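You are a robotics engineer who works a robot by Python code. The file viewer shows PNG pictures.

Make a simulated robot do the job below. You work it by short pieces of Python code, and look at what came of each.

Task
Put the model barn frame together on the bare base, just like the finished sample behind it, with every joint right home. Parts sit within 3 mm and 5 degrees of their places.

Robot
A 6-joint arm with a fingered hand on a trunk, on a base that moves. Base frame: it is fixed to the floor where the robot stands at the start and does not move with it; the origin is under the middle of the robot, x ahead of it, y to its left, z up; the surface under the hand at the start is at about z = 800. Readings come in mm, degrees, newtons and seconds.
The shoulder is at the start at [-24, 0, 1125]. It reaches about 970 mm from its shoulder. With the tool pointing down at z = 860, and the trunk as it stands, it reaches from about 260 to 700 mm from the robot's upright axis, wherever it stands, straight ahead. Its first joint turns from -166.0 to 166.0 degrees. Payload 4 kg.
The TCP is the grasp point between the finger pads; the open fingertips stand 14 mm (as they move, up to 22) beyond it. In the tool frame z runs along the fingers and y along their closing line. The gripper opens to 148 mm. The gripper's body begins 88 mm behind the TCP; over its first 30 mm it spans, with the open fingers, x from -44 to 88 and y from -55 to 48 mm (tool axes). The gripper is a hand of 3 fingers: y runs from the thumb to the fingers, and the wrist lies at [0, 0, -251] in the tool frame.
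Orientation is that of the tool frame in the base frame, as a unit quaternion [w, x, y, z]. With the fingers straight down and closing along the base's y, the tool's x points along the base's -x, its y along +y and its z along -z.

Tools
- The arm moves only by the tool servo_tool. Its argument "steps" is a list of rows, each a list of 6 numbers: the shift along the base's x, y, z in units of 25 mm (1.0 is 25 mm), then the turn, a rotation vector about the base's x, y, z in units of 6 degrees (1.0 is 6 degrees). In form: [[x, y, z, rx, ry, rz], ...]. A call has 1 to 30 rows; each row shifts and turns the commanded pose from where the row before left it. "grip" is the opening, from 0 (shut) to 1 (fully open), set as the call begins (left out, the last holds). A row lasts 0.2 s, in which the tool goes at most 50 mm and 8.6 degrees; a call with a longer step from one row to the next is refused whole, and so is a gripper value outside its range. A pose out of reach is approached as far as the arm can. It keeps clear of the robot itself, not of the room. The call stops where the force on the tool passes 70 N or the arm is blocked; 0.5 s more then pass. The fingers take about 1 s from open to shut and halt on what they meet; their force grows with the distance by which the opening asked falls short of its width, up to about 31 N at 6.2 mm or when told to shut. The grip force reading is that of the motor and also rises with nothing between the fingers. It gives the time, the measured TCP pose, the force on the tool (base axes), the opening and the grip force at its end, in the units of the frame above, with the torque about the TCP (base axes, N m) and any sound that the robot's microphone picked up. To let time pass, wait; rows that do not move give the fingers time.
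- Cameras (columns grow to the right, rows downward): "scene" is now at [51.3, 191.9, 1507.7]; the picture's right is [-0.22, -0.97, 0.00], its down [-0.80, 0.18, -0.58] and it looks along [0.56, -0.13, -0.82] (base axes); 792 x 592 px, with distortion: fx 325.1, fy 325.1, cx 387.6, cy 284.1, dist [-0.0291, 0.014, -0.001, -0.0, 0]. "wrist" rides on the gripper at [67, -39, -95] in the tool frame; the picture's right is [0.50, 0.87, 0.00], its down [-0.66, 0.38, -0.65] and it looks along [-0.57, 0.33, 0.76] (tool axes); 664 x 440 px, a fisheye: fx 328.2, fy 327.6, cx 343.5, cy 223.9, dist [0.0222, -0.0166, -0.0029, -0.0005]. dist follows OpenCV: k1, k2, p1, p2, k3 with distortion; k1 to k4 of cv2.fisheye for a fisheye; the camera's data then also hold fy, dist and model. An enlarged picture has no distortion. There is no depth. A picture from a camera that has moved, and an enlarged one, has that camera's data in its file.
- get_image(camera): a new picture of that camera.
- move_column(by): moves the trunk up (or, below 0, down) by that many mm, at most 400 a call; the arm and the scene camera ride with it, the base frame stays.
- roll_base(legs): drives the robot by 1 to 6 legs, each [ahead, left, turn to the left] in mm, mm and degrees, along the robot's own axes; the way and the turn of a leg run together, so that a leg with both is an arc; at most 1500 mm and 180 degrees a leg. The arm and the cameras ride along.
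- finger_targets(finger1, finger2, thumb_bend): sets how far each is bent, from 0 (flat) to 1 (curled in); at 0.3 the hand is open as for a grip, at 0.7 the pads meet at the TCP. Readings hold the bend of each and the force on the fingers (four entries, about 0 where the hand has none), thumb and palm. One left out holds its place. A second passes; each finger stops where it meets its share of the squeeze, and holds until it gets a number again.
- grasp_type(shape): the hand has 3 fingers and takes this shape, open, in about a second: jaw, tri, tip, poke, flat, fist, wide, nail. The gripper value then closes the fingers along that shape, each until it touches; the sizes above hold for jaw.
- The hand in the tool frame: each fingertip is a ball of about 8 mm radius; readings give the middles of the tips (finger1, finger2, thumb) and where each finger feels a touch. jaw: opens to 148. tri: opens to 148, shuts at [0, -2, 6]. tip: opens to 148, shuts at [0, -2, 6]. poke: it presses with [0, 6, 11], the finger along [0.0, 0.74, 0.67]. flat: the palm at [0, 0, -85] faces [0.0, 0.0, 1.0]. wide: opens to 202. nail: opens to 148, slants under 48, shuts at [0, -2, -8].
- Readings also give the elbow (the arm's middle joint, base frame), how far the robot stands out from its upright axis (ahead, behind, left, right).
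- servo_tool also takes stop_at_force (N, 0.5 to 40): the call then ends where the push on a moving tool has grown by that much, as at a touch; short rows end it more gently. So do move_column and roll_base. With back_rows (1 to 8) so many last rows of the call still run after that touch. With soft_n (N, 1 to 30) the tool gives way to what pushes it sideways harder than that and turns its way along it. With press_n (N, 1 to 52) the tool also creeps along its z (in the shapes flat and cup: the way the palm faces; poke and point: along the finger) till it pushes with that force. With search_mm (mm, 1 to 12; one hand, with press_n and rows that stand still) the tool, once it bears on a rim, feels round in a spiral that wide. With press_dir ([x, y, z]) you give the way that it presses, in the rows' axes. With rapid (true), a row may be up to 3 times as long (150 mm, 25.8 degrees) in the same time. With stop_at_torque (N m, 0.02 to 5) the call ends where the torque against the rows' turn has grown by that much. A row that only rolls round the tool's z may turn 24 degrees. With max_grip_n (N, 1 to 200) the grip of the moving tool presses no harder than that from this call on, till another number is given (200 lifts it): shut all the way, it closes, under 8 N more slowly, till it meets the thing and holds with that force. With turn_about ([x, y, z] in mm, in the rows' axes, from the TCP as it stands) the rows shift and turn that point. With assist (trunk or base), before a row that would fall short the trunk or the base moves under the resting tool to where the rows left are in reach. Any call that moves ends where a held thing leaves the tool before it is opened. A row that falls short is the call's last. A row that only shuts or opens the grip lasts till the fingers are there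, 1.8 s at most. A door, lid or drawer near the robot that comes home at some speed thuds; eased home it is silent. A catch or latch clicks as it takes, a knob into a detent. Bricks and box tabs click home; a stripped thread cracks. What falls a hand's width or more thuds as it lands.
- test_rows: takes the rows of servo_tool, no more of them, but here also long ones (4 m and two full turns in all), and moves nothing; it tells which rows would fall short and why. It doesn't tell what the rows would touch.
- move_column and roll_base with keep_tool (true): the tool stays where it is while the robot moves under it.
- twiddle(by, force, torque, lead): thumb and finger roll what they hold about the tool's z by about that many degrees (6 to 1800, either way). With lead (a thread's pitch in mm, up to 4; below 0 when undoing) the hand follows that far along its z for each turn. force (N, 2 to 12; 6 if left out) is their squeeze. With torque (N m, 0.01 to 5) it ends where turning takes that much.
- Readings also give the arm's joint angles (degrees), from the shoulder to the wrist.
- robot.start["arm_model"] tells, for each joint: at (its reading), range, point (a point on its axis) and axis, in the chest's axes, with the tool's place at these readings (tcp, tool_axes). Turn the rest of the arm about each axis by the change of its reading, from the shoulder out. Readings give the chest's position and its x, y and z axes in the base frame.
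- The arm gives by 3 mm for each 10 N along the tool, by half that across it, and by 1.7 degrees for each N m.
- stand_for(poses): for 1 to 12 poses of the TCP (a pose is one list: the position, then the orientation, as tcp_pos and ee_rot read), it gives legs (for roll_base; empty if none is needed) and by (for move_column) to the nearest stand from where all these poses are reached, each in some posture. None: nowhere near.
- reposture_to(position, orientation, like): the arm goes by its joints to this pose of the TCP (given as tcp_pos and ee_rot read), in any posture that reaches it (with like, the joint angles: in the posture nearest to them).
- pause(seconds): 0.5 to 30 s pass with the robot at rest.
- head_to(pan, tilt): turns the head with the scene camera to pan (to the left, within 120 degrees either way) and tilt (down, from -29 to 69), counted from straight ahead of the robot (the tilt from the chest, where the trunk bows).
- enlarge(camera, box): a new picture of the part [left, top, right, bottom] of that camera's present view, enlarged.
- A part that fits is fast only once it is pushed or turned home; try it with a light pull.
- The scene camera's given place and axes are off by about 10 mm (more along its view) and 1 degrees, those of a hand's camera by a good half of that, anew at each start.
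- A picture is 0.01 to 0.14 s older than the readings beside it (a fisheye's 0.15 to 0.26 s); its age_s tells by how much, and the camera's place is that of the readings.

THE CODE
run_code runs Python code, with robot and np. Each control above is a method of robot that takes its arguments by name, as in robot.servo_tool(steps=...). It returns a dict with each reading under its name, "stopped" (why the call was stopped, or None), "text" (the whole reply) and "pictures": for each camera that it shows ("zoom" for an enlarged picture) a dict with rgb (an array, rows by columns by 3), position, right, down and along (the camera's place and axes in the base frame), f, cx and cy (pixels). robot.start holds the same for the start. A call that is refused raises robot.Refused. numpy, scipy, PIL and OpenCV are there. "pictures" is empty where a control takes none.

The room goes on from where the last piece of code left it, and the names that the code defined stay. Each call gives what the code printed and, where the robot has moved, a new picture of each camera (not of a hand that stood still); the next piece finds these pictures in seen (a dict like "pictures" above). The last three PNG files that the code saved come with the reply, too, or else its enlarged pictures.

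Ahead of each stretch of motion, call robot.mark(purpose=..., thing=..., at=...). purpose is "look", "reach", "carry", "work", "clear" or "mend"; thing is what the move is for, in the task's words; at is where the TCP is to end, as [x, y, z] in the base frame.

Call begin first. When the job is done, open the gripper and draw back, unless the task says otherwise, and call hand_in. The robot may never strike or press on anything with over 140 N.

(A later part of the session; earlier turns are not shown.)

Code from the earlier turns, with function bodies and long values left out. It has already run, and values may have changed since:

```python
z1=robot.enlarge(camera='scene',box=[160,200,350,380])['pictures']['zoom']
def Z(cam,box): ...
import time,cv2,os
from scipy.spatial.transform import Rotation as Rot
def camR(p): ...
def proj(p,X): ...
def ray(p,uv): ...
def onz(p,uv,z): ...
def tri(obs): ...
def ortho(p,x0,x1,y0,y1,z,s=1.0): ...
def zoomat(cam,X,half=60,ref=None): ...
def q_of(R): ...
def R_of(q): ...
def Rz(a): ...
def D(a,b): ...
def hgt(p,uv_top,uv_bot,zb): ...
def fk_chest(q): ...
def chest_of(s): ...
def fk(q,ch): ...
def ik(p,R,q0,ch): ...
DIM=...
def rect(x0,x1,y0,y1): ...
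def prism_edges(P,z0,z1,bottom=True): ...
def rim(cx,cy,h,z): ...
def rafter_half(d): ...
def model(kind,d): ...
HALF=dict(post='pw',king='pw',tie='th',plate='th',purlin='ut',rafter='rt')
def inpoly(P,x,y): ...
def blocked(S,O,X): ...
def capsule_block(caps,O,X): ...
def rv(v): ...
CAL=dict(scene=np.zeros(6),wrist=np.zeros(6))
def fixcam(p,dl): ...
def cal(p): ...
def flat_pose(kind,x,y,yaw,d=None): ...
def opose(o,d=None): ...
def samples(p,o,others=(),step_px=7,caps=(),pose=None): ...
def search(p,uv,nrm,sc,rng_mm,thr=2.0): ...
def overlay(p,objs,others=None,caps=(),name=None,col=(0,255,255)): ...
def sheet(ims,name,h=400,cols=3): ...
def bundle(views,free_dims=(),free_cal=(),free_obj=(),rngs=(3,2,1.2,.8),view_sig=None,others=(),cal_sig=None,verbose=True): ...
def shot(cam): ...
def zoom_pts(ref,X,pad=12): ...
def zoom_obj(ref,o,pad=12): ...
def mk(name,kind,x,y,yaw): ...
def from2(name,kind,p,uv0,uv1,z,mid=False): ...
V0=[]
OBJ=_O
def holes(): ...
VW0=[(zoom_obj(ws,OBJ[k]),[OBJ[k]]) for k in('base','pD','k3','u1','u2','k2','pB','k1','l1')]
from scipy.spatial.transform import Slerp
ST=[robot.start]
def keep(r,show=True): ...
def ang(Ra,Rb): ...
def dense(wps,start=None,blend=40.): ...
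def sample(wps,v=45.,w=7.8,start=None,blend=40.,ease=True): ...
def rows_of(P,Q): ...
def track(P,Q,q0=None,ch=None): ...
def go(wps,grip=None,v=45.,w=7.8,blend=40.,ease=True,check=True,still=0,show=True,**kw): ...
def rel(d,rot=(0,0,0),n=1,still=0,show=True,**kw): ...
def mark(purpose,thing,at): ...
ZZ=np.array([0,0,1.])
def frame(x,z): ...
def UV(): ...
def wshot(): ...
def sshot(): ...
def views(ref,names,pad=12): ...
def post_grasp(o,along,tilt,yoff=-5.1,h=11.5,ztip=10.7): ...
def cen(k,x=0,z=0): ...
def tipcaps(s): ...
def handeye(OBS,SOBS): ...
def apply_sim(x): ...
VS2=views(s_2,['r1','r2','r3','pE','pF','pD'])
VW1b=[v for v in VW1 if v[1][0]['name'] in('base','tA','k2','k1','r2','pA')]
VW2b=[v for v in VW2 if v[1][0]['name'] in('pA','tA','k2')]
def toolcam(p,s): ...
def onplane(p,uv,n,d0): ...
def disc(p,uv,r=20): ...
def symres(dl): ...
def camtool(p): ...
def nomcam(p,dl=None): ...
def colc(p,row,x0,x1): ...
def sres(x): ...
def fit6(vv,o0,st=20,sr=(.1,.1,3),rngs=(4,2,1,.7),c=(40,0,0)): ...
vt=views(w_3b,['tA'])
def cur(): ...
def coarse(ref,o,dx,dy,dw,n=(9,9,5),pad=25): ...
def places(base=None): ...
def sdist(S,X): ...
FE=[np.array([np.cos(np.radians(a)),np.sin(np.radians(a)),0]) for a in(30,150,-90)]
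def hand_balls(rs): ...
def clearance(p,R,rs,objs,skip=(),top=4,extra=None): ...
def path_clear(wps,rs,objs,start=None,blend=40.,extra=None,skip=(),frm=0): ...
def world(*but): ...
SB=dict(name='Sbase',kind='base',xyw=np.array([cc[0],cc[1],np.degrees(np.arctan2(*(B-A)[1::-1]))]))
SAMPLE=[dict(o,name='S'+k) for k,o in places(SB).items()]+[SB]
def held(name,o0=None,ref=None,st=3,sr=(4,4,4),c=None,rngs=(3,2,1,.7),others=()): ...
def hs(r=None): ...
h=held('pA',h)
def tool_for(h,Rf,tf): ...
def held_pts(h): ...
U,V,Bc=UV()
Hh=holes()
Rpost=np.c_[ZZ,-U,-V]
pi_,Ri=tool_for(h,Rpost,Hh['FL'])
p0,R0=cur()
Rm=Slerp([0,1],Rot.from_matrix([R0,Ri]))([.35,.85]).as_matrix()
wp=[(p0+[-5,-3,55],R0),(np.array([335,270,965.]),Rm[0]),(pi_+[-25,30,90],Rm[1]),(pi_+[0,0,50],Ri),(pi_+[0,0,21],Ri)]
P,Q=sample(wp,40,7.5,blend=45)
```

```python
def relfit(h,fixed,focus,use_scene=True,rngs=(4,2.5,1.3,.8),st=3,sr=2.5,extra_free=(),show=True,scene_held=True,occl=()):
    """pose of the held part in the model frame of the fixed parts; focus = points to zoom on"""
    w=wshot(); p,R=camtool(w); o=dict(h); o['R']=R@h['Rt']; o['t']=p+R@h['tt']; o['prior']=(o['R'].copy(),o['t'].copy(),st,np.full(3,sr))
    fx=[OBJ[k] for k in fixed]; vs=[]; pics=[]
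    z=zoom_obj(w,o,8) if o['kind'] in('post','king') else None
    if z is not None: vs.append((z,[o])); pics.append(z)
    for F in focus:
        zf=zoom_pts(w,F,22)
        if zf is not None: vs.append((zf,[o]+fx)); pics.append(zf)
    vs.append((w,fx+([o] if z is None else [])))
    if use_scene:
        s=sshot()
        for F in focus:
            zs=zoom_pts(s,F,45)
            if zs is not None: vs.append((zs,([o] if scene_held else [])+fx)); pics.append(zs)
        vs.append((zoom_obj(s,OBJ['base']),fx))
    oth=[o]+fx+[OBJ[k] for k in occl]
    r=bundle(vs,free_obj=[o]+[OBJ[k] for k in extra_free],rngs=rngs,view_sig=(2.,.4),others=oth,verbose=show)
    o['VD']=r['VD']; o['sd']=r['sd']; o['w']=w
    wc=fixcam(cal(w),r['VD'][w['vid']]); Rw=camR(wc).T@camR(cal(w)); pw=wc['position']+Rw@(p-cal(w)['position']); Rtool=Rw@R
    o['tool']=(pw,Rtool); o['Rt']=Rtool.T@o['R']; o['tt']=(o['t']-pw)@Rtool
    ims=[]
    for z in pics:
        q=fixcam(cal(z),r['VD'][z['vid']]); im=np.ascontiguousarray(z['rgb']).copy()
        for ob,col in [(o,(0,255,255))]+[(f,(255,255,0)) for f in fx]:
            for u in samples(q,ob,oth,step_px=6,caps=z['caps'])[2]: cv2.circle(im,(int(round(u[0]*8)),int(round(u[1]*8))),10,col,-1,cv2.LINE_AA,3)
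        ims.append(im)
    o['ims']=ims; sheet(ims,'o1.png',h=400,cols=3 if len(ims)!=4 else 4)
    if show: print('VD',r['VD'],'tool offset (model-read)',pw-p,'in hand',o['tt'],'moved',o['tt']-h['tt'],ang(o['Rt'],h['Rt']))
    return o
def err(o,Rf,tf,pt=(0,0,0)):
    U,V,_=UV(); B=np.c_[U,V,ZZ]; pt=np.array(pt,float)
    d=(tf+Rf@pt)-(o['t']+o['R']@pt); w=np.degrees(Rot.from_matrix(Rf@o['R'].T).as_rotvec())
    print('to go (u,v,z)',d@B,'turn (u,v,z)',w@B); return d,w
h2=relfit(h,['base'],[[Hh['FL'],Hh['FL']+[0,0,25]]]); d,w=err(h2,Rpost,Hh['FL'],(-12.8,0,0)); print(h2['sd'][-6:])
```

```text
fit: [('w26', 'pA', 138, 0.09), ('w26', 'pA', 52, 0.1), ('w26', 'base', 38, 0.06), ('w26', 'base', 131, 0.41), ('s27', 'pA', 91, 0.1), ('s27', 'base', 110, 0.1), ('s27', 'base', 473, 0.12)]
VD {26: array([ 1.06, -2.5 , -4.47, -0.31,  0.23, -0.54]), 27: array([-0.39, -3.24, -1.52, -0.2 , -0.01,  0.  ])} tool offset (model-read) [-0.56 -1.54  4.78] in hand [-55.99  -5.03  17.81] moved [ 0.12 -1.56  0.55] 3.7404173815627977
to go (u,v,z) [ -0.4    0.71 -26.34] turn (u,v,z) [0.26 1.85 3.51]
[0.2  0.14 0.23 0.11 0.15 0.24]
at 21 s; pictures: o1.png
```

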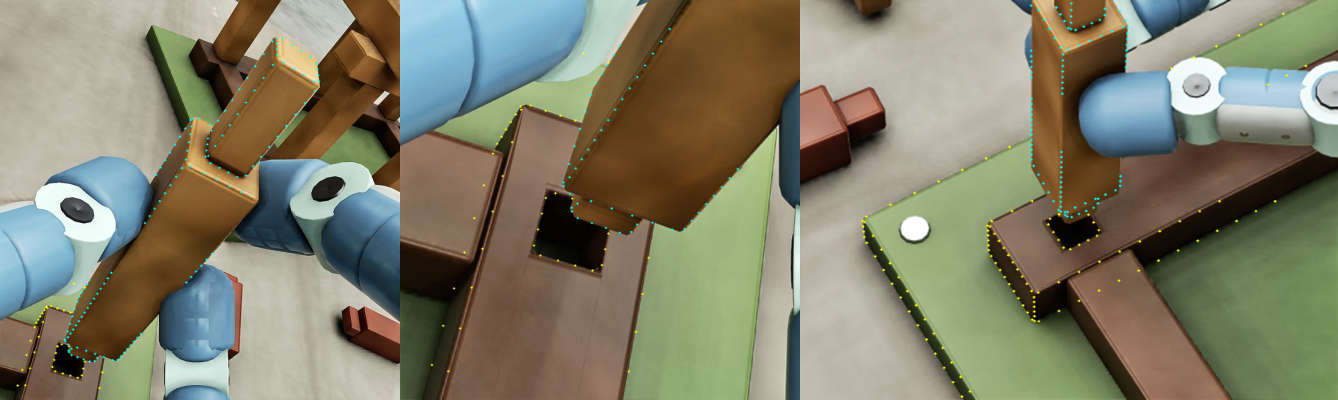

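```python
wv=h2['w']; CALold={k:v.copy() for k,v in CAL.items()}
CAL['wrist'][:3]+=[0,-3.2,-3.6]
VW7=[(wv,[OBJ['base']])]+views(wv,['k1','pB','tA'])+[(zoom_pts(wv,[Hh['FL']],25),[OBJ['base']]),(zoom_pts(wv,[Hh['NL']],25),[OBJ['base']])]
VW7=[v for v in VW7 if v[0] is not None]
def nm(L,names): return [v for v in L if v[1][0]['name'] in names]
names=['base','k1','k2','pB','tA','pD','k3','r2']
ALL=nm(V0,names[:-1])+nm(VS2,['r2'])+nm(VW0,names)+nm(VW1b,names)+nm(VW2b,names)+VW7+[(vt[0][0],[OBJ['tA']])]
# shift prior mean for the sideways offset
_b=open('libv.py').read().replace("r.append(C[c]/((cal_sig","r.append((C[c]-CALM[c])/((cal_sig"); open('libv.py','w').write(_b)
CALM=dict(scene=np.zeros(6),wrist=np.array([.4,0,0,0,-.31,-.05]))
exec(_b[_b.index('def bundle'):_b.index('VID=[0]')])
t0=time.time(); ob={k:OBJ[k]['xyw'].copy() for k in names}
r=bundle(ALL,free_dims=['zt','pL','pitch','a','b','tL','sL','bL','bW','kL','r_e'],free_cal=['scene','wrist'],free_obj=[OBJ[k] for k in names],rngs=(5,3,1.5,1.0),view_sig=(.5,.1),cal_sig={'wrist':np.array([.3,5,5,.5,.1,.1])})
print(time.time()-t0,CAL,{k:round(float(DIM[k]),2) for k in ['zt','pL','pitch','a','b','tL','sL','bL','bW','kL','r_e']}); print(r['VD']); print(r['sd'][:23]); print({k:OBJ[k]['xyw']-ob[k] for k in names})
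```

```text
fit: [('s1', 'base', 574, 0.17), ('s1', 'tA', 219, 0.06), ('s1', 'pB', 190, 0.1), ('s1', 'k1', 133, 0.13), ('s1', 'k2', 139, 0.13), ('s1', 'pD', 175, 0.11), ('s1', 'k3', 139, 0.06), ('s15', 'r2', 418, 0.06), ('w11', 'base', 518, 0.12), ('w11', 'pD', 184, 0.07), ('w11', 'k3', 139, 0.08), ('w11', 'k2', 138, 0.11), ('w11', 'pB', 186, 0.05), ('w11', 'k1', 124, 0.09), ('w12', 'base', 239, 0.13), ('w12', 'tA', 117, 0.06), ('w12', 'k2', 75, 0.12), ('w12', 'k1', 21, 0.2), ('w12', 'r2', 67, 0.31), ('w14', 'tA', 139, 0.22), ('w14', 'k2', 134, 0.16), ('w26', 'base', 139, 0.26), ('w26', 'k1', 49, 0.13), ('w26', 'pB', 102, 0.08), ('w26', 'tA', 224, 0.08), ('w26', 'base', 40, 0.11), ('w26', 'base', 71, 0.04), ('w17', 'tA', 136, 0.09)]
162.2728419303894 {'scene': array([-2.19, -2.73, -8.71, -0.37, -0.26,  0.37]), 'wrist': array([ 0.41, -3.71, -2.84, -0.66, -0.52, -0.02])} {'zt': 802.55, 'pL': 79.69, 'pitch': 105.12, 'a': 60.1, 'b': 87.87, 'tL': 206.71, 'sL': 249.57, 'bL': 299.37, 'bW': 199.56, 'kL': 43.73, 'r_e': 101.77}
{1: array([-0.01, -0.04, -0.06,  0.06,  0.02, -0.01]), 11: array([ 0.77,  0.53,  0.81,  0.03, -0.01, -0.07]), 12: array([ 0.03,  0.69,  0.12,  0.02,  0.11, -0.03]), 14: array([-1.24,  0.02,  0.48, -0.2 , -0.34,  0.14]), 15: array([ 0.  ,  0.03,  0.04, -0.06, -0.02,  0.02]), 17: array([ 0.8 , -1.09, -0.25,  0.08,  0.02,  0.09]), 26: array([-0.35, -0.19, -1.19,  0.04,  0.01, -0.11])}
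[0.47 0.14 0.16 0.07 0.14 0.33 0.32 0.33 0.23 0.09 0.23 0.9  1.   0.94 0.09 0.1  0.1  0.26 0.4  0.57 0.06 0.05 0.05]
{'base': array([-4.86, -1.97, -0.14]), 'k1': array([-3.25, -1.95, -0.46]), 'k2': array([-4.24, -1.53, -0.14]), 'pB': array([-4.06, -1.8 , -0.22]), 'tA': array([-4.71, -0.54, -0.19]), 'pD': array([-5.14, -3.27, -0.08]), 'k3': array([-4.76, -3.24, -0.08]), 'r2': array([-7.16, -1.11, -0.17])}
at 21 s; pictures: 187_zoom.png, 188_zoom.png, 189_zoom.png
```

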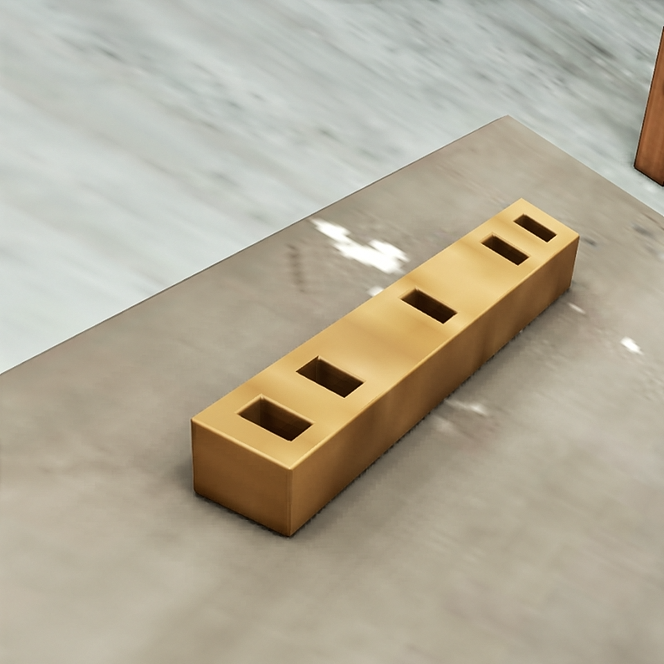

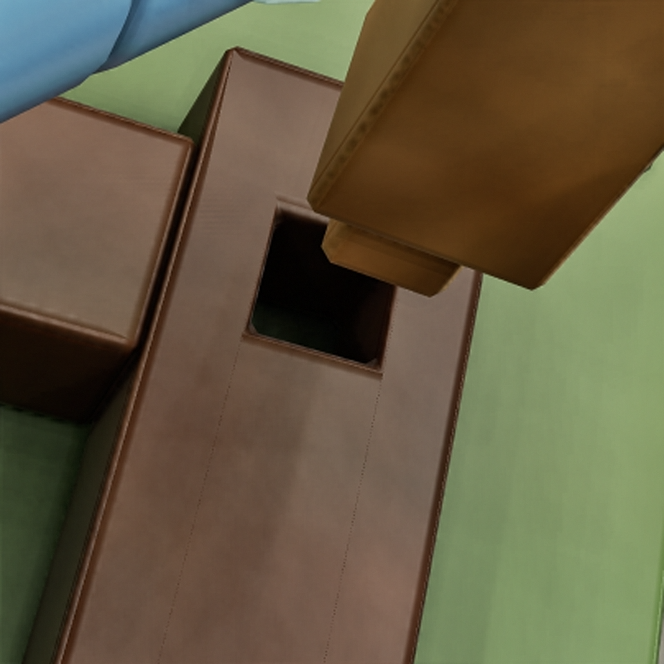

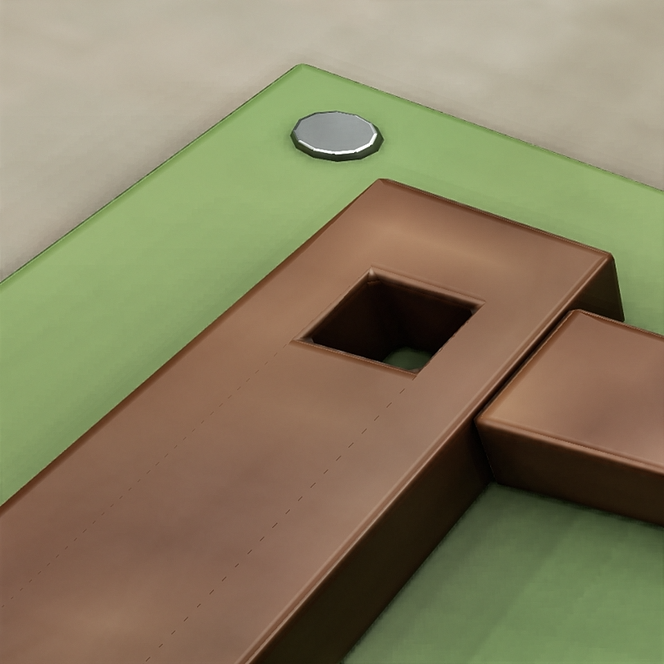

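```python
for v in V0+VS2[2:3]:
    o=v[1][0]
    if o['name'] in names or o['name']=='pA': continue
    o['xyw'][:2]+=[-4.3,-2.5]; bundle([v],free_obj=[o],rngs=(4,2,1),verbose=False)
OBJ['u3']['xyw'][:2]+=[-3,-2]; SB['xyw'][:2]+=[-3.5,-.5]; bundle([(z1,[SB])],free_obj=[SB],rngs=(3,2,1),others=SAMPLE)
SAMPLE=[dict(o,name='S'+k) for k,o in places(SB).items()]+[SB]
print({k:o['xyw'].round(1).tolist() for k,o in OBJ.items()})
U,V,Bc=UV(); Hh=holes(); Rpost=np.c_[ZZ,-U,-V]
h2['tt']=h2['tt']+[6,-3.5,-3.7]
h3=relfit(h2,['base'],[[Hh['FL'],Hh['FL']+[0,0,25]]]); d,w=err(h3,Rpost,Hh['FL'],(-12.8,0,0))
def correct(o,Rf,tf,dz,frac=1.,**kw):
    """relative move that brings the measured part onto (Rf, tf + dz up)"""
    pw,Rt=o['tool']; Rn_=Rf@o['Rt'].T; pn=tf+ZZ*dz-Rn_@o['tt']; dp=pn-pw; dr=np.degrees(Rot.from_matrix(Rn_@Rt.T).as_rotvec())
    n=kw.pop('n',None) or max(1,int(np.ceil(max(np.linalg.norm(dp)/8,np.linalg.norm(dr)/2))))
    print('move',dp.round(2),dr.round(2)); return rel(dp,dr,n=n,**kw)
mark('carry','post',cur()[0]+d)
r=correct(h3,Rpost,Hh['FL'],12.8+3)
h4=relfit(h3,['base'],[[Hh['FL'],Hh['FL']+[0,0,25]]]); d,w=err(h4,Rpost,Hh['FL'],(-12.8,0,0))
```

```text
fit: [('s1', 'Sbase', 289, 0.23)]
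{'base': [422.2, -18.3, 16.7], 'pA': [350.5, 356.1, 121.3], 'tA': [222.7, 315.8, -73.4], 'pB': [560.3, 138.0, 12.0], 'k1': [635.1, 248.1, -167.2], 'k2': [508.6, 154.5, 102.7], 'pC': [716.5, 121.6, -70.3], 'pD': [443.3, -265.9, 45.1], 'pE': [755.7, -357.7, -141.5], 'pF': [751.0, -464.8, -5.4], 'k3': [567.5, -230.2, -69.2], 'l1': [741.3, -85.5, -73.3], 'l2': [830.1, -221.2, -73.3], 'tB': [964.7, -258.4, -73.1], 'tC': [913.9, -365.5, -73.2], 'u1': [625.7, -134.1, 104.9], 'u2': [684.7, -122.4, 111.5], 'r1': [777.0, 93.6, -72.7], 'r2': [546.6, -413.6, -76.9], 'r3': [447.9, -496.6, -68.5], 'u3': [769.7, 403.4, -74.9]}
fit: [('w28', 'pA', 147, 0.09), ('w28', 'pA', 45, 0.09), ('w28', 'base', 38, 0.07), ('w28', 'base', 136, 0.37), ('s29', 'pA', 97, 0.09), ('s29', 'base', 111, 0.09), ('s29', 'base', 482, 0.19)]
VD {28: array([-1.93, -2.79,  0.19, -0.69,  0.3 , -0.53]), 29: array([-0.78, -4.71, -0.94, -0.26,  0.06, -0.01])} tool offset (model-read) [-1.72  0.6  -0.08] in hand [-50.13  -9.12  14.29] moved [-0.14 -0.59  0.18] 0.24165813438369738
to go (u,v,z) [ -0.35   0.74 -26.61] turn (u,v,z) [0.33 1.91 3.66]
move [  1.84   1.51 -11.13] [-0.23  1.92  3.66]
t 21.8 tcp [462.5, 95.2, 895.9] F [0.0, 0.3, 0.2] T [0.04, -0.01, -0.03] w 18.0 ff 9.5 q [13.5, 64.1, 0.0, 77.1, 59.6, 99.4, -62.9] 
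fit: [('w30', 'pA', 141, 0.12), ('w30', 'pA', 45, 0.09), ('w30', 'base', 25, 0.06), ('w30', 'base', 125, 0.18), ('s31', 'pA', 128, 0.11), ('s31', 'base', 106, 0.09), ('s31', 'base', 489, 0.2)]
VD {30: array([-3.13, -1.29,  2.74, -0.52,  0.29, -0.  ]), 31: array([-0.82, -3.  , -0.58, -0.14,  0.06,  0.02])} tool offset (model-read) [-1.85  1.22 -2.98] in hand [-50.04  -9.27  14.16] moved [ 0.09 -0.14 -0.13] 0.271763030361713
to go (u,v,z) [  0.48  -0.25 -13.73] turn (u,v,z) [-0.49 -0.39 -0.12]
at 22 s; pictures: scene, wrist, o1.png
```

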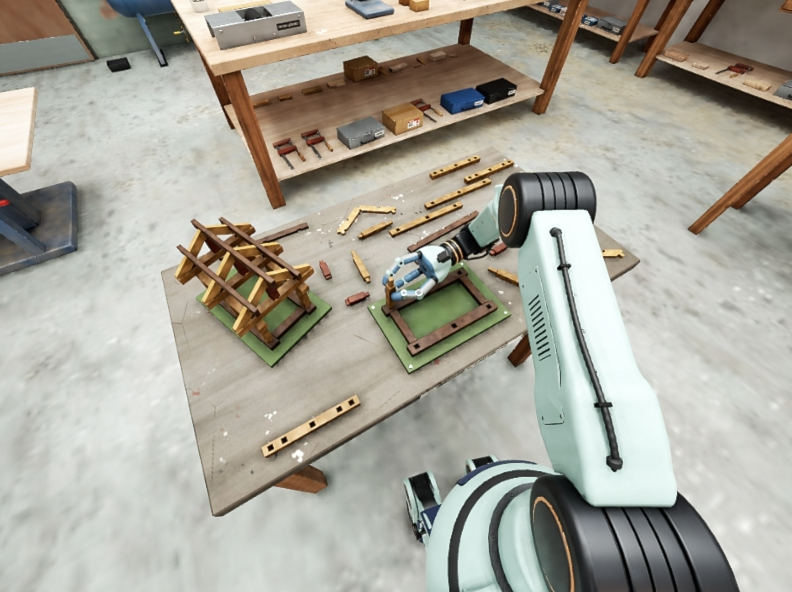

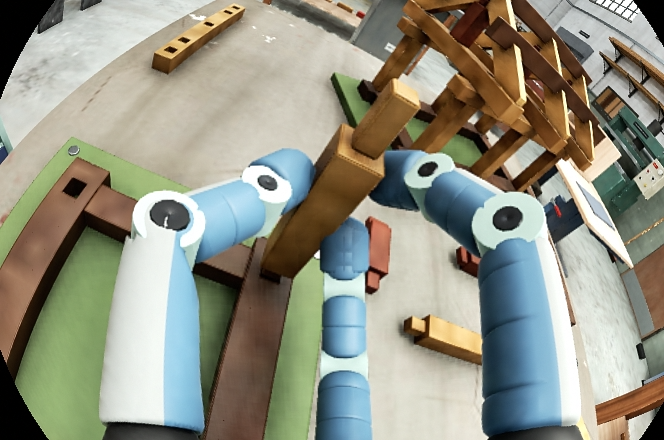

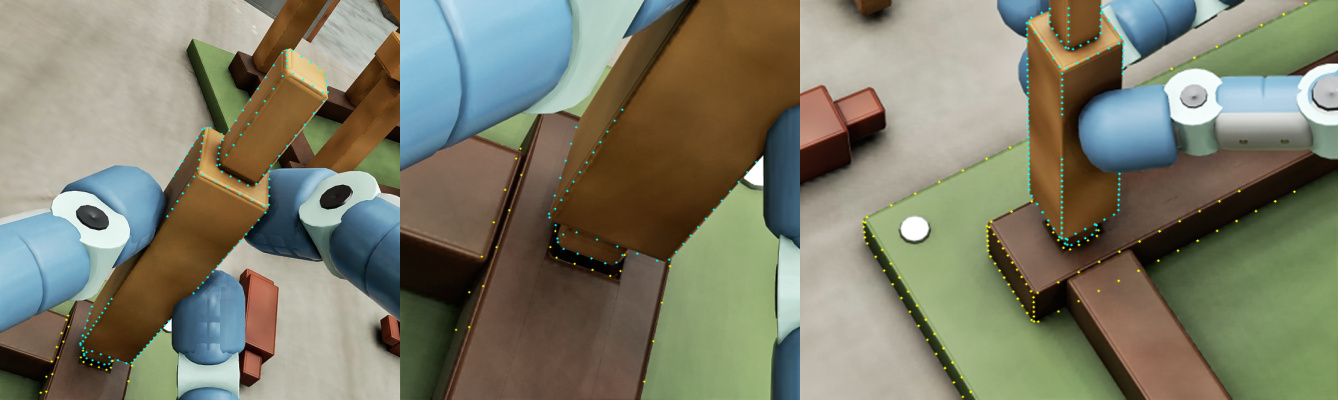

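```python
p0=cur()[0]; mark('work','post',p0-[0,0,14])
rows=[list((np.r_[d[:2],-1.5])/25)+[0,0,0]]+[[0,0,-3/25,0,0,0]]*6
r=keep(robot.servo_tool(steps=rows,stop_at_force=4)); hs(); print(r['text'].split('\n')[-2:], cur()[0]-p0)
h5=relfit(h4,['base'],[[Hh['FL'],Hh['FL']+[0,0,25]]]); d,w=err(h5,Rpost,Hh['FL'],(0,0,0))
```

```text
t 23.6 tcp [462.3, 94.6, 883.8] F [0.5, 0.4, -0.7] T [0.03, -0.01, 0.0] w 18.8 ff 9.6 q [13.5, 65.7, 0.0, 76.1, 59.6, 99.1, -63.4] STOP:stopped in row 6: the force on the tool changed by as much as was asked; the commanded pose now lies on the row's line, as far along as the tool got
{'bend': [0.64, 0.66, 0.64], 'finger forces': [3.8, 5.9, 0.0, 0.0, 9.5, 0.1], 'fingertips': [[16.7, 7.9, 5.8], [-13.1, 7.8, 6.6], [0.0, -20.9, 6.8]], 'touch': [[16.9, 2.0, 6.2], [-13.2, 2.5, 5.2], [0.2, -16.4, 6.7]]}
['head pan, tilt: [-12.9, 54.7]', "stopped in row 6: the force on the tool changed by as much as was asked; the commanded pose now lies on the row's line, as far along as the tool got"] [ -1.21  -1.03 -11.42]
fit: [('w32', 'pA', 134, 0.11), ('w32', 'pA', 39, 0.07), ('w32', 'base', 16, 0.04), ('w32', 'base', 112, 0.19), ('s33', 'pA', 137, 0.08), ('s33', 'base', 96, 0.08), ('s33', 'base', 472, 0.19)]
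VD {32: array([-2.23,  0.9 ,  4.37, -0.21,  0.03, -0.22]), 33: array([-0.18, -2.08, -0.69, -0.07,  0.02,  0.  ])} tool offset (model-read) [-0.54  1.58 -4.78] in hand [-48.34  -9.25  14.29] moved [1.7  0.02 0.13] 0.5539994280542173
to go (u,v,z) [ 0.47  0.28 -2.17] turn (u,v,z) [-0.52 -0.06  0.01]
at 24 s; pictures: scene, wrist, o1.png
```

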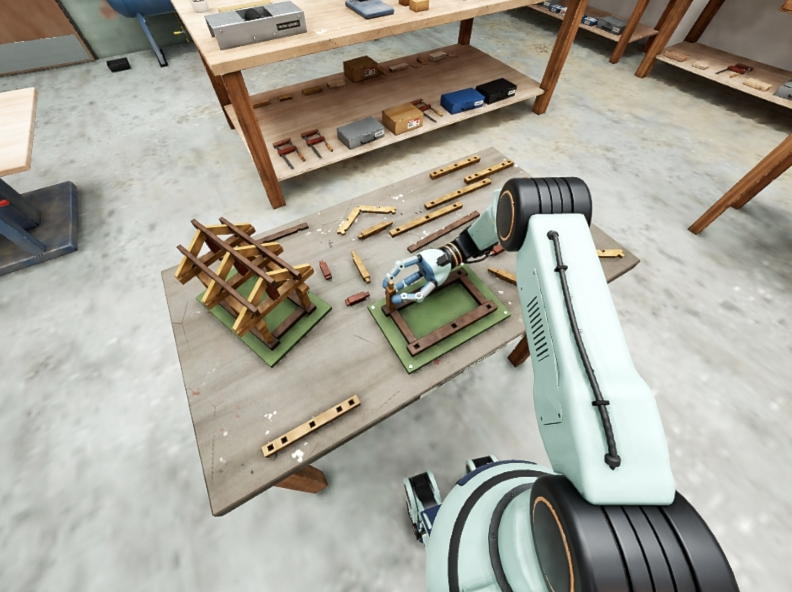

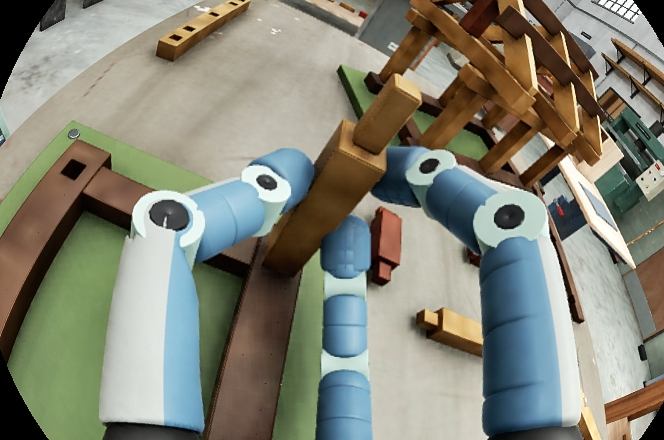

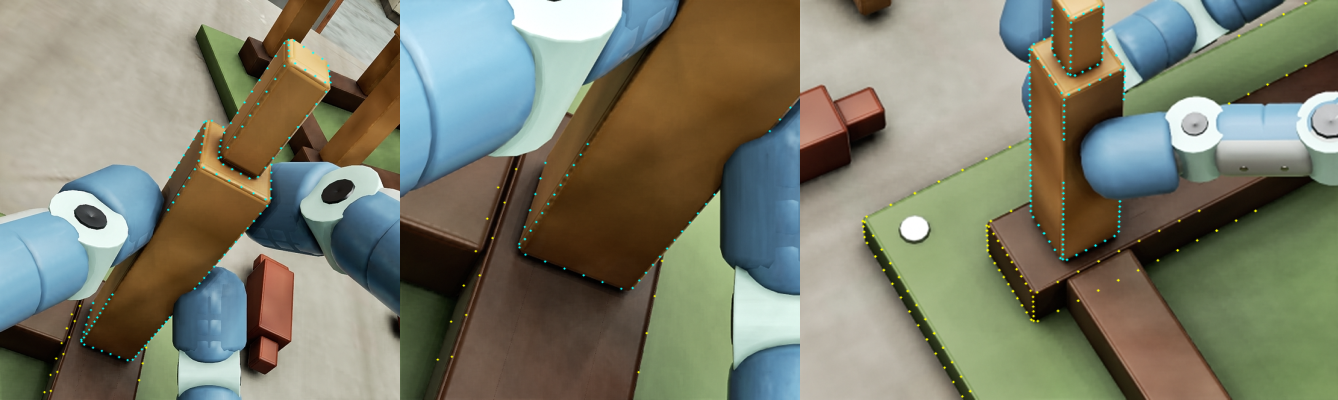

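```python
def sz(X,pad=40): return zoom_pts(sshot(),X,pad)
def sfit(z,o0,c=(40,0,0),st=(.3,.3,3),sr=1.5):
    o=dict(o0); o['prior']=(o['R'].copy(),o['t'].copy(),np.array(st),np.full(3,sr)); o['c']=list(c); bundle([(z,[o])],free_obj=[o],rngs=(2,1,.7),verbose=False); return o
F=[Hh['FL'],Hh['FL']+[0,0,70]]
za=sz(F,25); p0=cur()[0]
mark('work','post',p0-[0,0,3])
r=rel([0,0,-7],n=4,stop_at_force=9); hs(); print(cur()[0]-p0)
zb=sz(F,25)
oa=sfit(za,h5,c=(0,0,0)); ob=sfit(zb,h5,c=(0,0,0)); print(oa['t'],ob['t'],Hh['FL'])
sheet([za['rgb'],zb['rgb']],'o1.png',h=588)
```

```text
t 24.9 tcp [463.0, 96.6, 877.8] F [-1.5, 0.7, 8.1] T [0.06, 0.06, 0.0] w 19.3 ff 9.7 q [13.4, 66.6, 0.0, 75.1, 59.5, 99.1, -63.0] 
{'bend': [0.63, 0.68, 0.64], 'finger forces': [3.2, 6.2, 0.1, 0.0, 10.3, 0.0], 'fingertips': [[18.9, 7.3, 7.2], [-10.6, 7.3, 4.9], [-0.1, -22.3, 6.8]], 'touch': [[19.7, 1.6, 6.8], [-11.5, 2.3, 4.8], [-0.3, -16.9, 6.7]]}
[ 1.19  1.53 -6.44]
[449.23  99.29 830.09] [449.23  99.39 829.03] [449.61  99.64 829.63]
at 25 s; pictures: scene, wrist, o1.png
```

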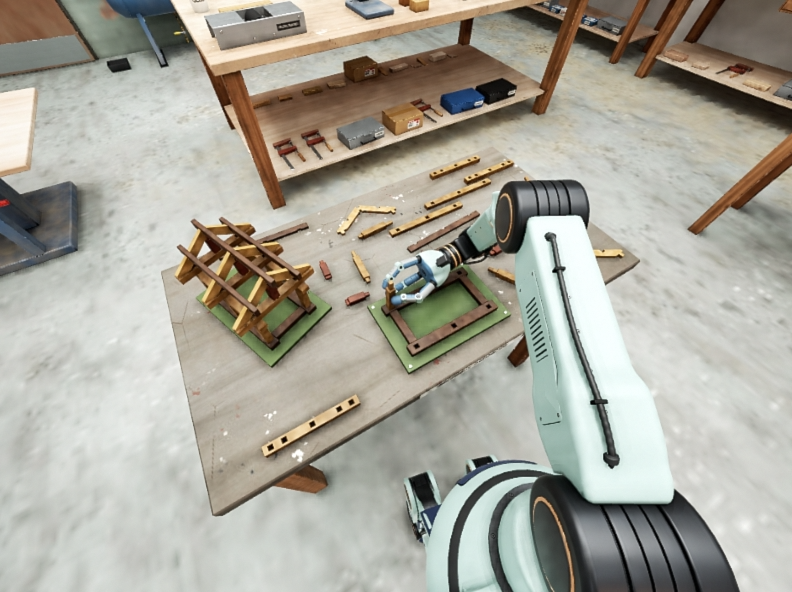

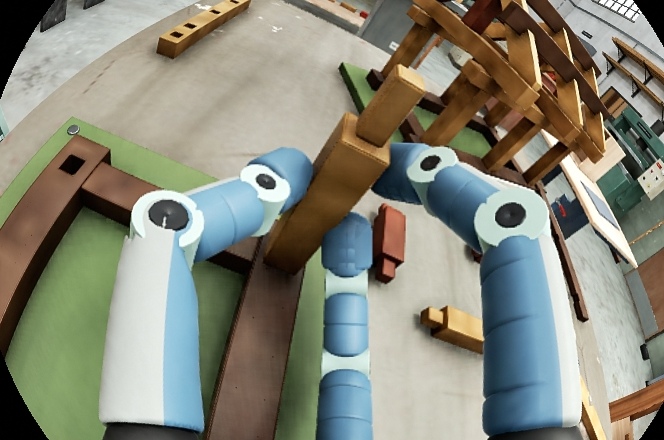

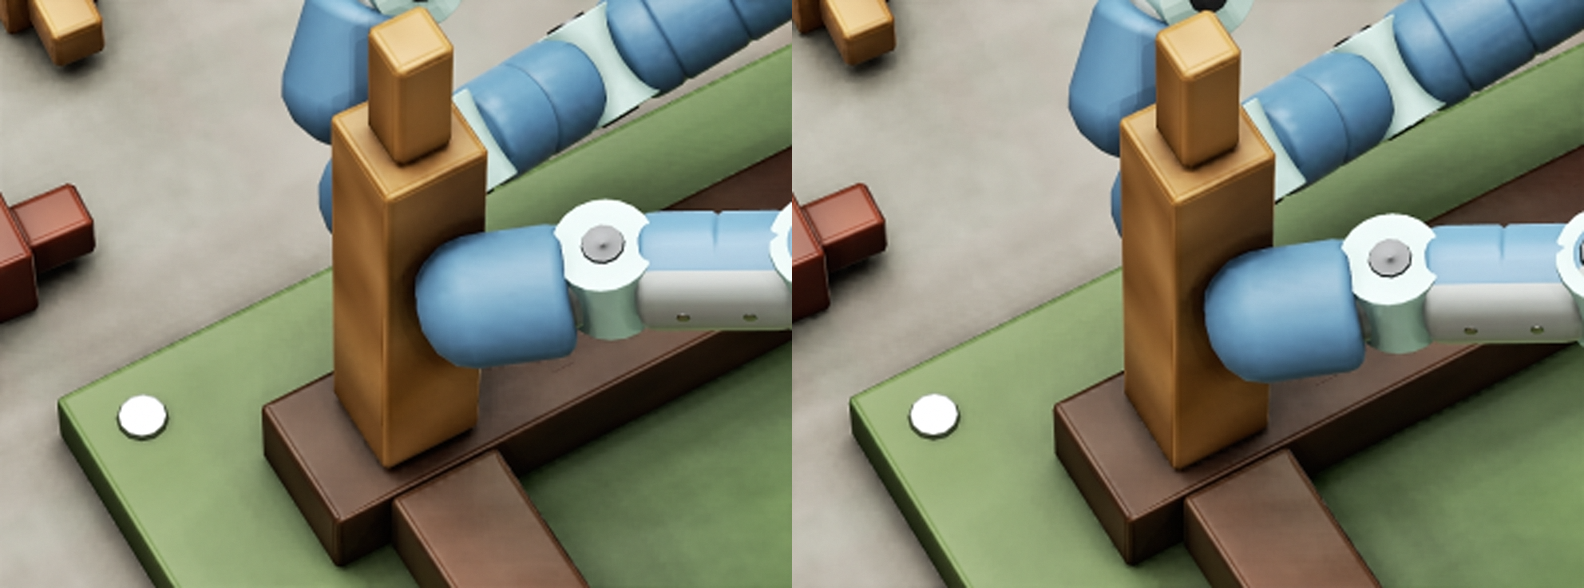

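```python
p0=cur()[0]; mark('work','post',p0+[0,0,8])
r=rel([0,0,8.5],n=3,still=3); hs(); print(cur()[0]-p0,r['text'].split('\n')[3:5])
zc=sz(F,25); oc=sfit(zc,ob,c=(0,0,0)); print(oc['t'],oc['R'][:,0])
sheet([zb['rgb'],zc['rgb']],'o1.png',h=450)
```

```text
t 26.2 tcp [463.1, 99.7, 886.5] F [0.1, 0.5, -0.2] T [0.0, -0.05, -0.01] w 19.3 ff 9.3 q [13.3, 65.5, 0.0, 76.2, 59.6, 99.0, -63.1] 
{'bend': [0.64, 0.67, 0.64], 'finger forces': [3.2, 6.2, 0.0, 0.0, 9.0, 0.0], 'fingertips': [[18.7, 8.7, 6.9], [-10.6, 7.3, 4.9], [-0.1, -22.3, 6.8]], 'touch': [[17.7, 1.9, 7.2], [-10.6, 1.9, 5.5], [0.7, -15.8, 6.8]]}
[-1.09  2.32  6.71] ['force: [0.1, 0.5, -0.2]', 'mean force: [0.84, -0.1, -0.43]']
[449.25  99.7  827.66] [0.04 0.   1.  ]
at 26 s; pictures: scene, wrist, o1.png
```

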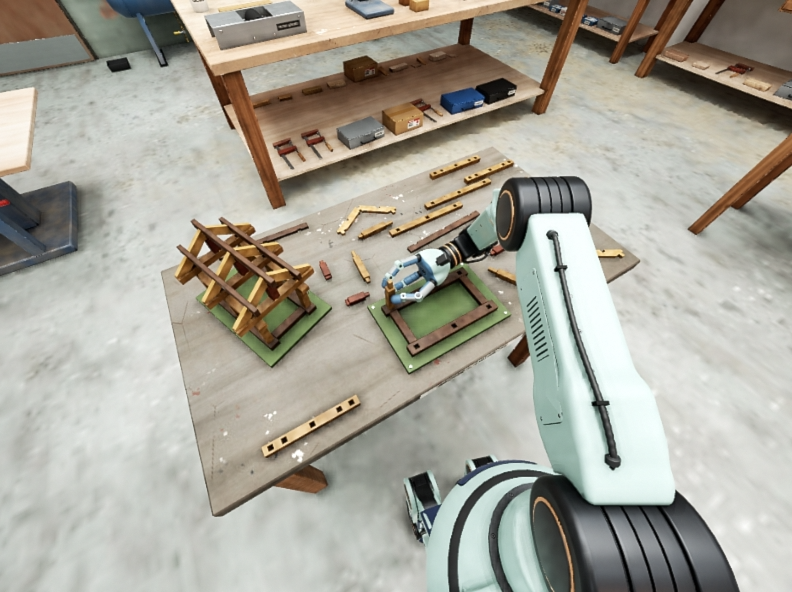

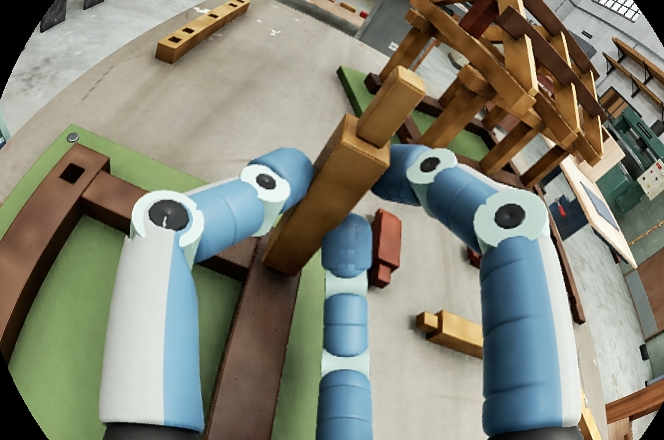

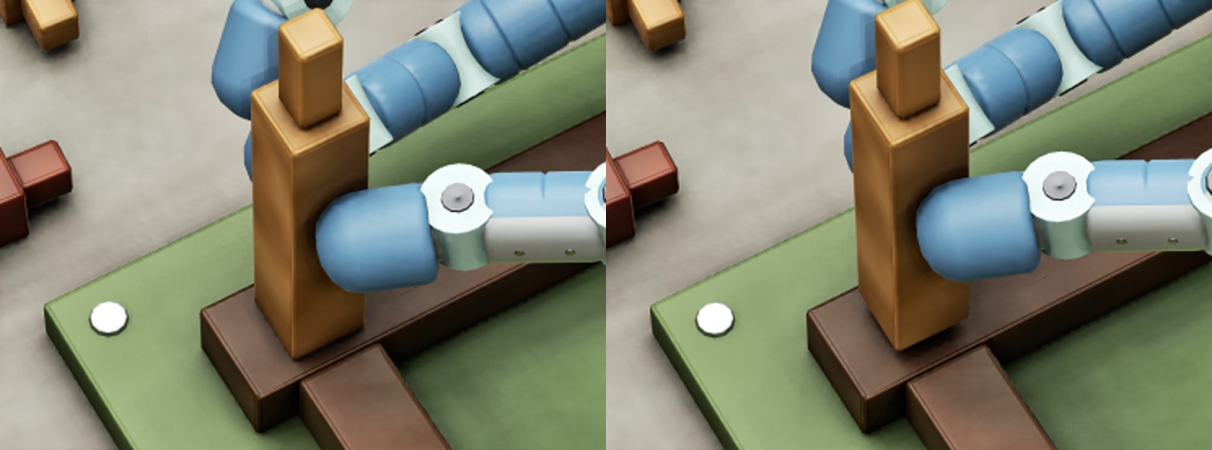

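```python
h5b=dict(h5); h5b['tt']=h5['tt']+[3,0,0]
h6=relfit(h5b,['base'],[[Hh['FL'],Hh['FL']+[0,0,25]]]); d,w=err(h6,Rpost,Hh['FL'],(0,0,0))
mark('work','post',cur()[0]+d)
r=correct(h6,Rpost,Hh['FL'],-1.0,n=2,stop_at_force=4); hs()
mark('clear','post',cur()[0])
r=keep(robot.finger_targets(finger1=0.62,finger2=0.62,thumb_bend=0.57)); hs()
zd=sz(F,25); o=dict(h6,R=Rpost.copy(),t=Hh['FL'].copy()); od=sfit(zd,o,c=(0,0,0),st=(1,1,.1)); err(od,Rpost,Hh['FL'])
sheet([overlay(zd,[od])],'o2.png',h=500)
```

```text
fit: [('w37', 'pA', 144, 0.1), ('w37', 'pA', 45, 0.12), ('w37', 'base', 17, 0.05), ('w37', 'base', 109, 0.21), ('s38', 'pA', 128, 0.07), ('s38', 'base', 98, 0.09), ('s38', 'base', 478, 0.19)]
VD {37: array([-2.71,  2.57,  2.28, -0.19, -0.01, -0.03]), 38: array([-0.17, -1.97, -0.55, -0.07,  0.02, -0.01])} tool offset (model-read) [-0.3  -1.11 -4.5 ] in hand [-46.25  -9.23  13.28] moved [-0.91  0.01 -1.01] 1.2005556845821679
to go (u,v,z) [ 0.19 -0.14 -5.03] turn (u,v,z) [ 0.53 -0.47  0.55]
move [ 0.01 -0.5  -6.01] [ 0.64 -0.3   0.55]
t 27.0 tcp [463.6, 95.9, 879.6] F [0.0, 0.5, 3.3] T [0.02, 0.01, 0.0] w 19.3 ff 9.4 q [13.3, 66.9, 0.0, 74.6, 59.4, 99.8, -63.3] 
{'bend': [0.64, 0.68, 0.64], 'finger forces': [3.3, 6.2, 0.0, 0.0, 9.2, 0.0], 'fingertips': [[18.2, 8.4, 6.3], [-10.6, 7.3, 4.9], [-0.1, -22.3, 6.8]], 'touch': [[18.1, 1.1, 6.9], [-11.3, 1.8, 5.4], [0.5, -15.8, 6.1]]}
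t 27.9 tcp [461.9, 94.5, 878.5] F [0.4, 0.2, 0.4] T [-0.02, 0.02, -0.04] w 34.9 ff 0.0 q [13.3, 66.9, 0.0, 74.7, 59.4, 99.7, -63.3] 
{'bend': [0.62, 0.62, 0.56], 'finger forces': [0.1, 0.1, 0.0, 0.0, 0.0, 0.1], 'fingertips': [[20.1, 11.5, 5.8], [-19.9, 12.0, 5.8], [-0.4, -35.6, 5.7]], 'touch': None}
to go (u,v,z) [ 0.92 -0.14  0.01] turn (u,v,z) [0.13 0.18 0.22]
at 28 s; pictures: scene, wrist, o1.png, o2.png
```

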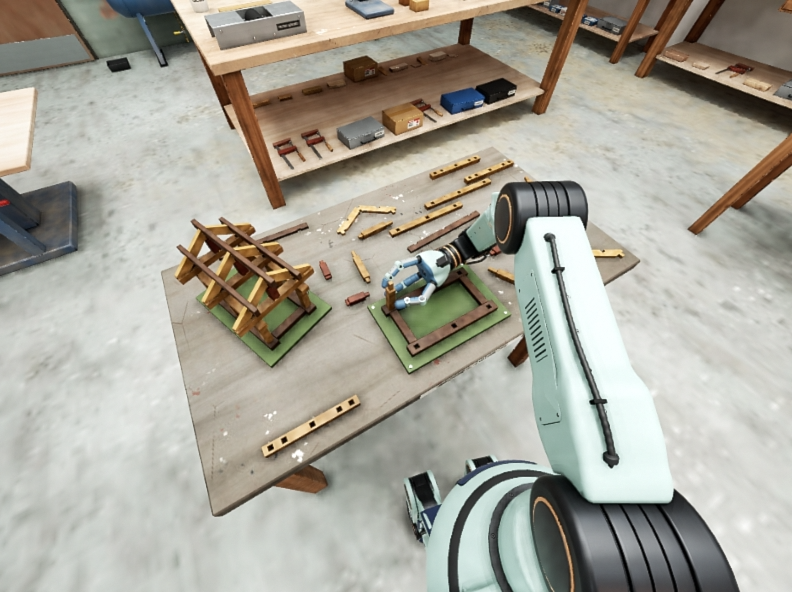

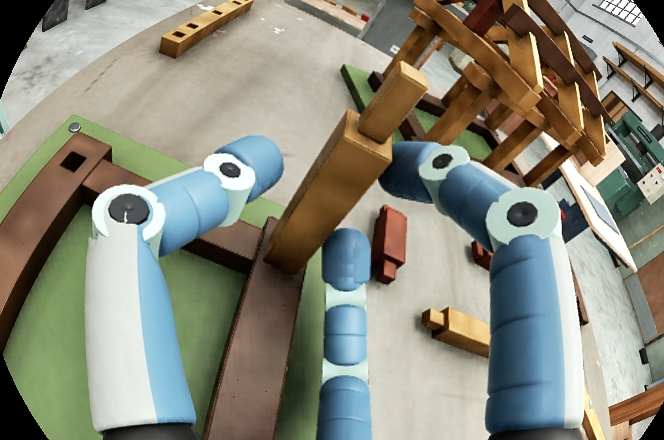

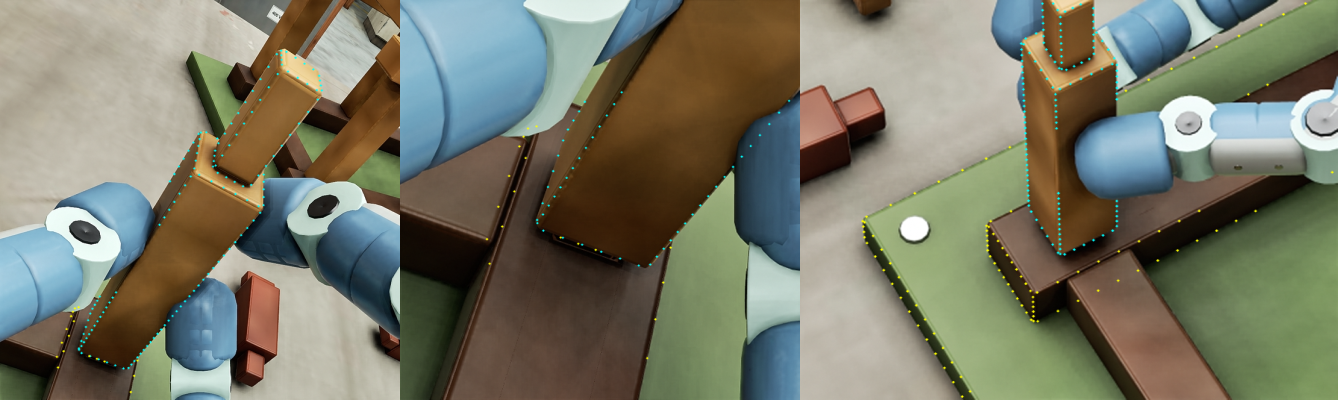

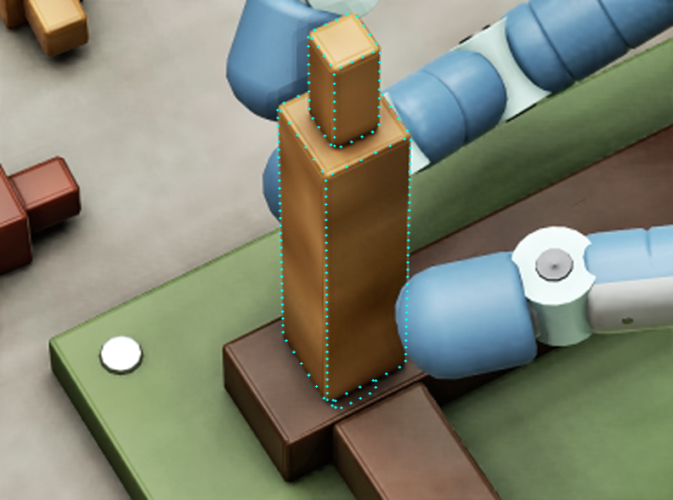

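```python
srcp=r'''
def fixed(name,key):
    o=places()[key]; OBJ[name]=dict(name=name,kind=o['kind'],R=o['R'],t=o['t'],key=key)
def look_flat(name,wide=7,ref=None,c=None):
    """measure a lying part with the hand camera; returns it with R,t in the arm's reading frame"""
    o=OBJ[name]; old=o['xyw'].copy(); w=ref or wshot(); z=zoom_obj(w,o,18); o2=dict(o); long=o['kind'] not in('post','king')
    coarse(w if long else z,o2,wide,wide,1 if long else 3,(11,11,3))
    vs=[(z,[o2])]+([(w,[o2])] if long else []); bundle(vs,free_obj=[o2],rngs=(3,1.5),verbose=False)
    m=dict(o2); m['R'],m['t']=opose(o2); m.pop('xyw'); m['c']=list(c or {'post':(40,0,0),'king':(22,0,0),'rafter':(0,30,0)}.get(o['kind'],(0,0,0))); m['prior']=(m['R'].copy(),m['t'].copy(),np.array([20,20,3.]),np.array([.15,.15,3]))
    r=bundle([(p,[m]) for p,_ in vs],free_obj=[m],rngs=(2,1,.7)); m['yaw']=np.degrees(np.arctan2(m['R'][1,0],m['R'][0,0])); m['zt']=m['t'][2]-DIM[HALF[o['kind']]]/2
    print(name,'shift',(np.r_[m['t'][:2],(m['yaw']-old[2]+180)%360-180+old[2]]-old).round(1),'table',round(m['zt'],1)); m['im']=overlay(w if long else z,[m],caps=w['caps']); m['w']=w
    p,R=camtool(w); m['Rt']=R.T@m['R']; m['tt']=(m['t']-p)@R
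    return m
def bar_grasp(o,along,tilt,yoff,h,lean=0.,flip=False):
    """tool pose over a lying bar; tool x along the bar's +x (or -x with flip), tilt about y, lean about x"""
    R,t=opose(o); d=R[:,0]*[1,1,0]; d/=np.linalg.norm(d); C=t+d*along; C[2]=o.get('zt',DIM['zt'])+h
    if flip: d=-d
    a=np.radians(tilt); Rt=frame(d*np.cos(a)-ZZ*np.sin(a),-ZZ*np.cos(a)-d*np.sin(a)); Rt=Rt@rv([lean,0,0])
    return C-Rt@np.array([0,yoff,6.]),Rt
def fing(a,b,t,show=True):
    kw={k:v for k,v in(('finger1',a),('finger2',b),('thumb_bend',t)) if v is not None}
    r=keep(robot.finger_targets(**kw),False)
    if show: print('F',r['force'],end=' '); hs()
    return r
def rs_now(): return [float(np.array(T)@e) for T,e in zip(ST[0]['fingertips'],FE)]
def held2(m,st=3,sr=3):
    w=wshot(); p,R=camtool(w); o=dict(m); o['R']=R@m['Rt']; o['t']=p+R@m['tt']; h=held(m['name'],o,w,st,(sr,)*3,rngs=(4,2.5,1.2,.7)); print('in hand',h['tt'].round(1),'turned',round(ang(h['Rt'],m['Rt']),1)); h['im']=overlay(h['pic'],[h],caps=w['caps']); return h
def plan(wps,rs,objs,v=42,w=7.6,blend=45,extra=None,frm=0,skip=(),start=None,q0=None):
    P,Q=sample(wps,v,w,start,blend); qs,inf=track(P,Q,q0); c=path_clear(wps,rs,objs,start,blend,extra,skip,frm); print(inf,'\n ',c); return qs,inf,c
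def mid(Ra,Rb,s): return Slerp([0,1],Rot.from_matrix([Ra,Rb]))(s).as_matrix()
'''
open('libp.py','w').write(srcp); exec(srcp)
CAL['wrist'][1:3]=[-2.75,0.9]
fixed('pA','postFL')
p0,R0=cur(); pg,Rg=bar_grasp(OBJ['pB'],55,8,-7.5,11.3)
b1=p0+R0@[0,1.5,-28]+[0,0,6]
wp=[(b1,R0),(b1+R0@[0,0,-12]+[15,0,70],mid(R0,Rg,.15)),(pg+[-15,-25,125],mid(R0,Rg,.8)),(pg+[0,0,42],Rg)]
qs,inf,c=plan(wp,rs_now(),world(),blend=25)
```

```text
{'err': 0.0, 'margin': [147.0, 51.0, 45.0, 105.0, 14.0, 81.0], 'maxstep': 13.0, 'n': 19, 'end': [-13.0, 61.0, 0.0, 47.0, -2.0, 72.0, 91.0]} 
  [('pA', (4.9, 'f2tip', '0/52')), ('base', (15.7, 'f2m', '0/52')), ('pB', (26.4, 'f1tip', '52/52')), ('table', (28.7, 'f2m', '0/52')), ('pD', (51.6, 'wrist', '0/52'))]
at 28 s; pictures: none, as the robot has not moved
```

```python
mark('clear','post',b1); mark('reach','post',pg)
r=go(wp,v=42,w=7.6,blend=25)
m=look_flat('pB'); sheet([m['im']],'o1.png',h=350)
pg,Rg=bar_grasp(m,55,8,-7.5,11.3); print(pg,cur()[0])
```

```text
t 32.1 tcp [619.9, 141.1, 860.5] F [-0.1, 0.1, 0.2] T [-0.01, -0.02, -0.01] w 34.3 ff 0.1 q [-12.5, 61.9, 0.0, 45.9, -1.8, 72.6, 91.1] 
   left [-4.79  1.81  1.58] [0.01 0.23 0.02]
fit: [('w40', 'pB', 146, 0.07)]
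pB shift [ 6.9  5.2 -0.9] table 796.6
[623.45 146.61 813.82] [621.27 140.5  860.21]
at 32 s; pictures: scene, wrist, o1.png
```

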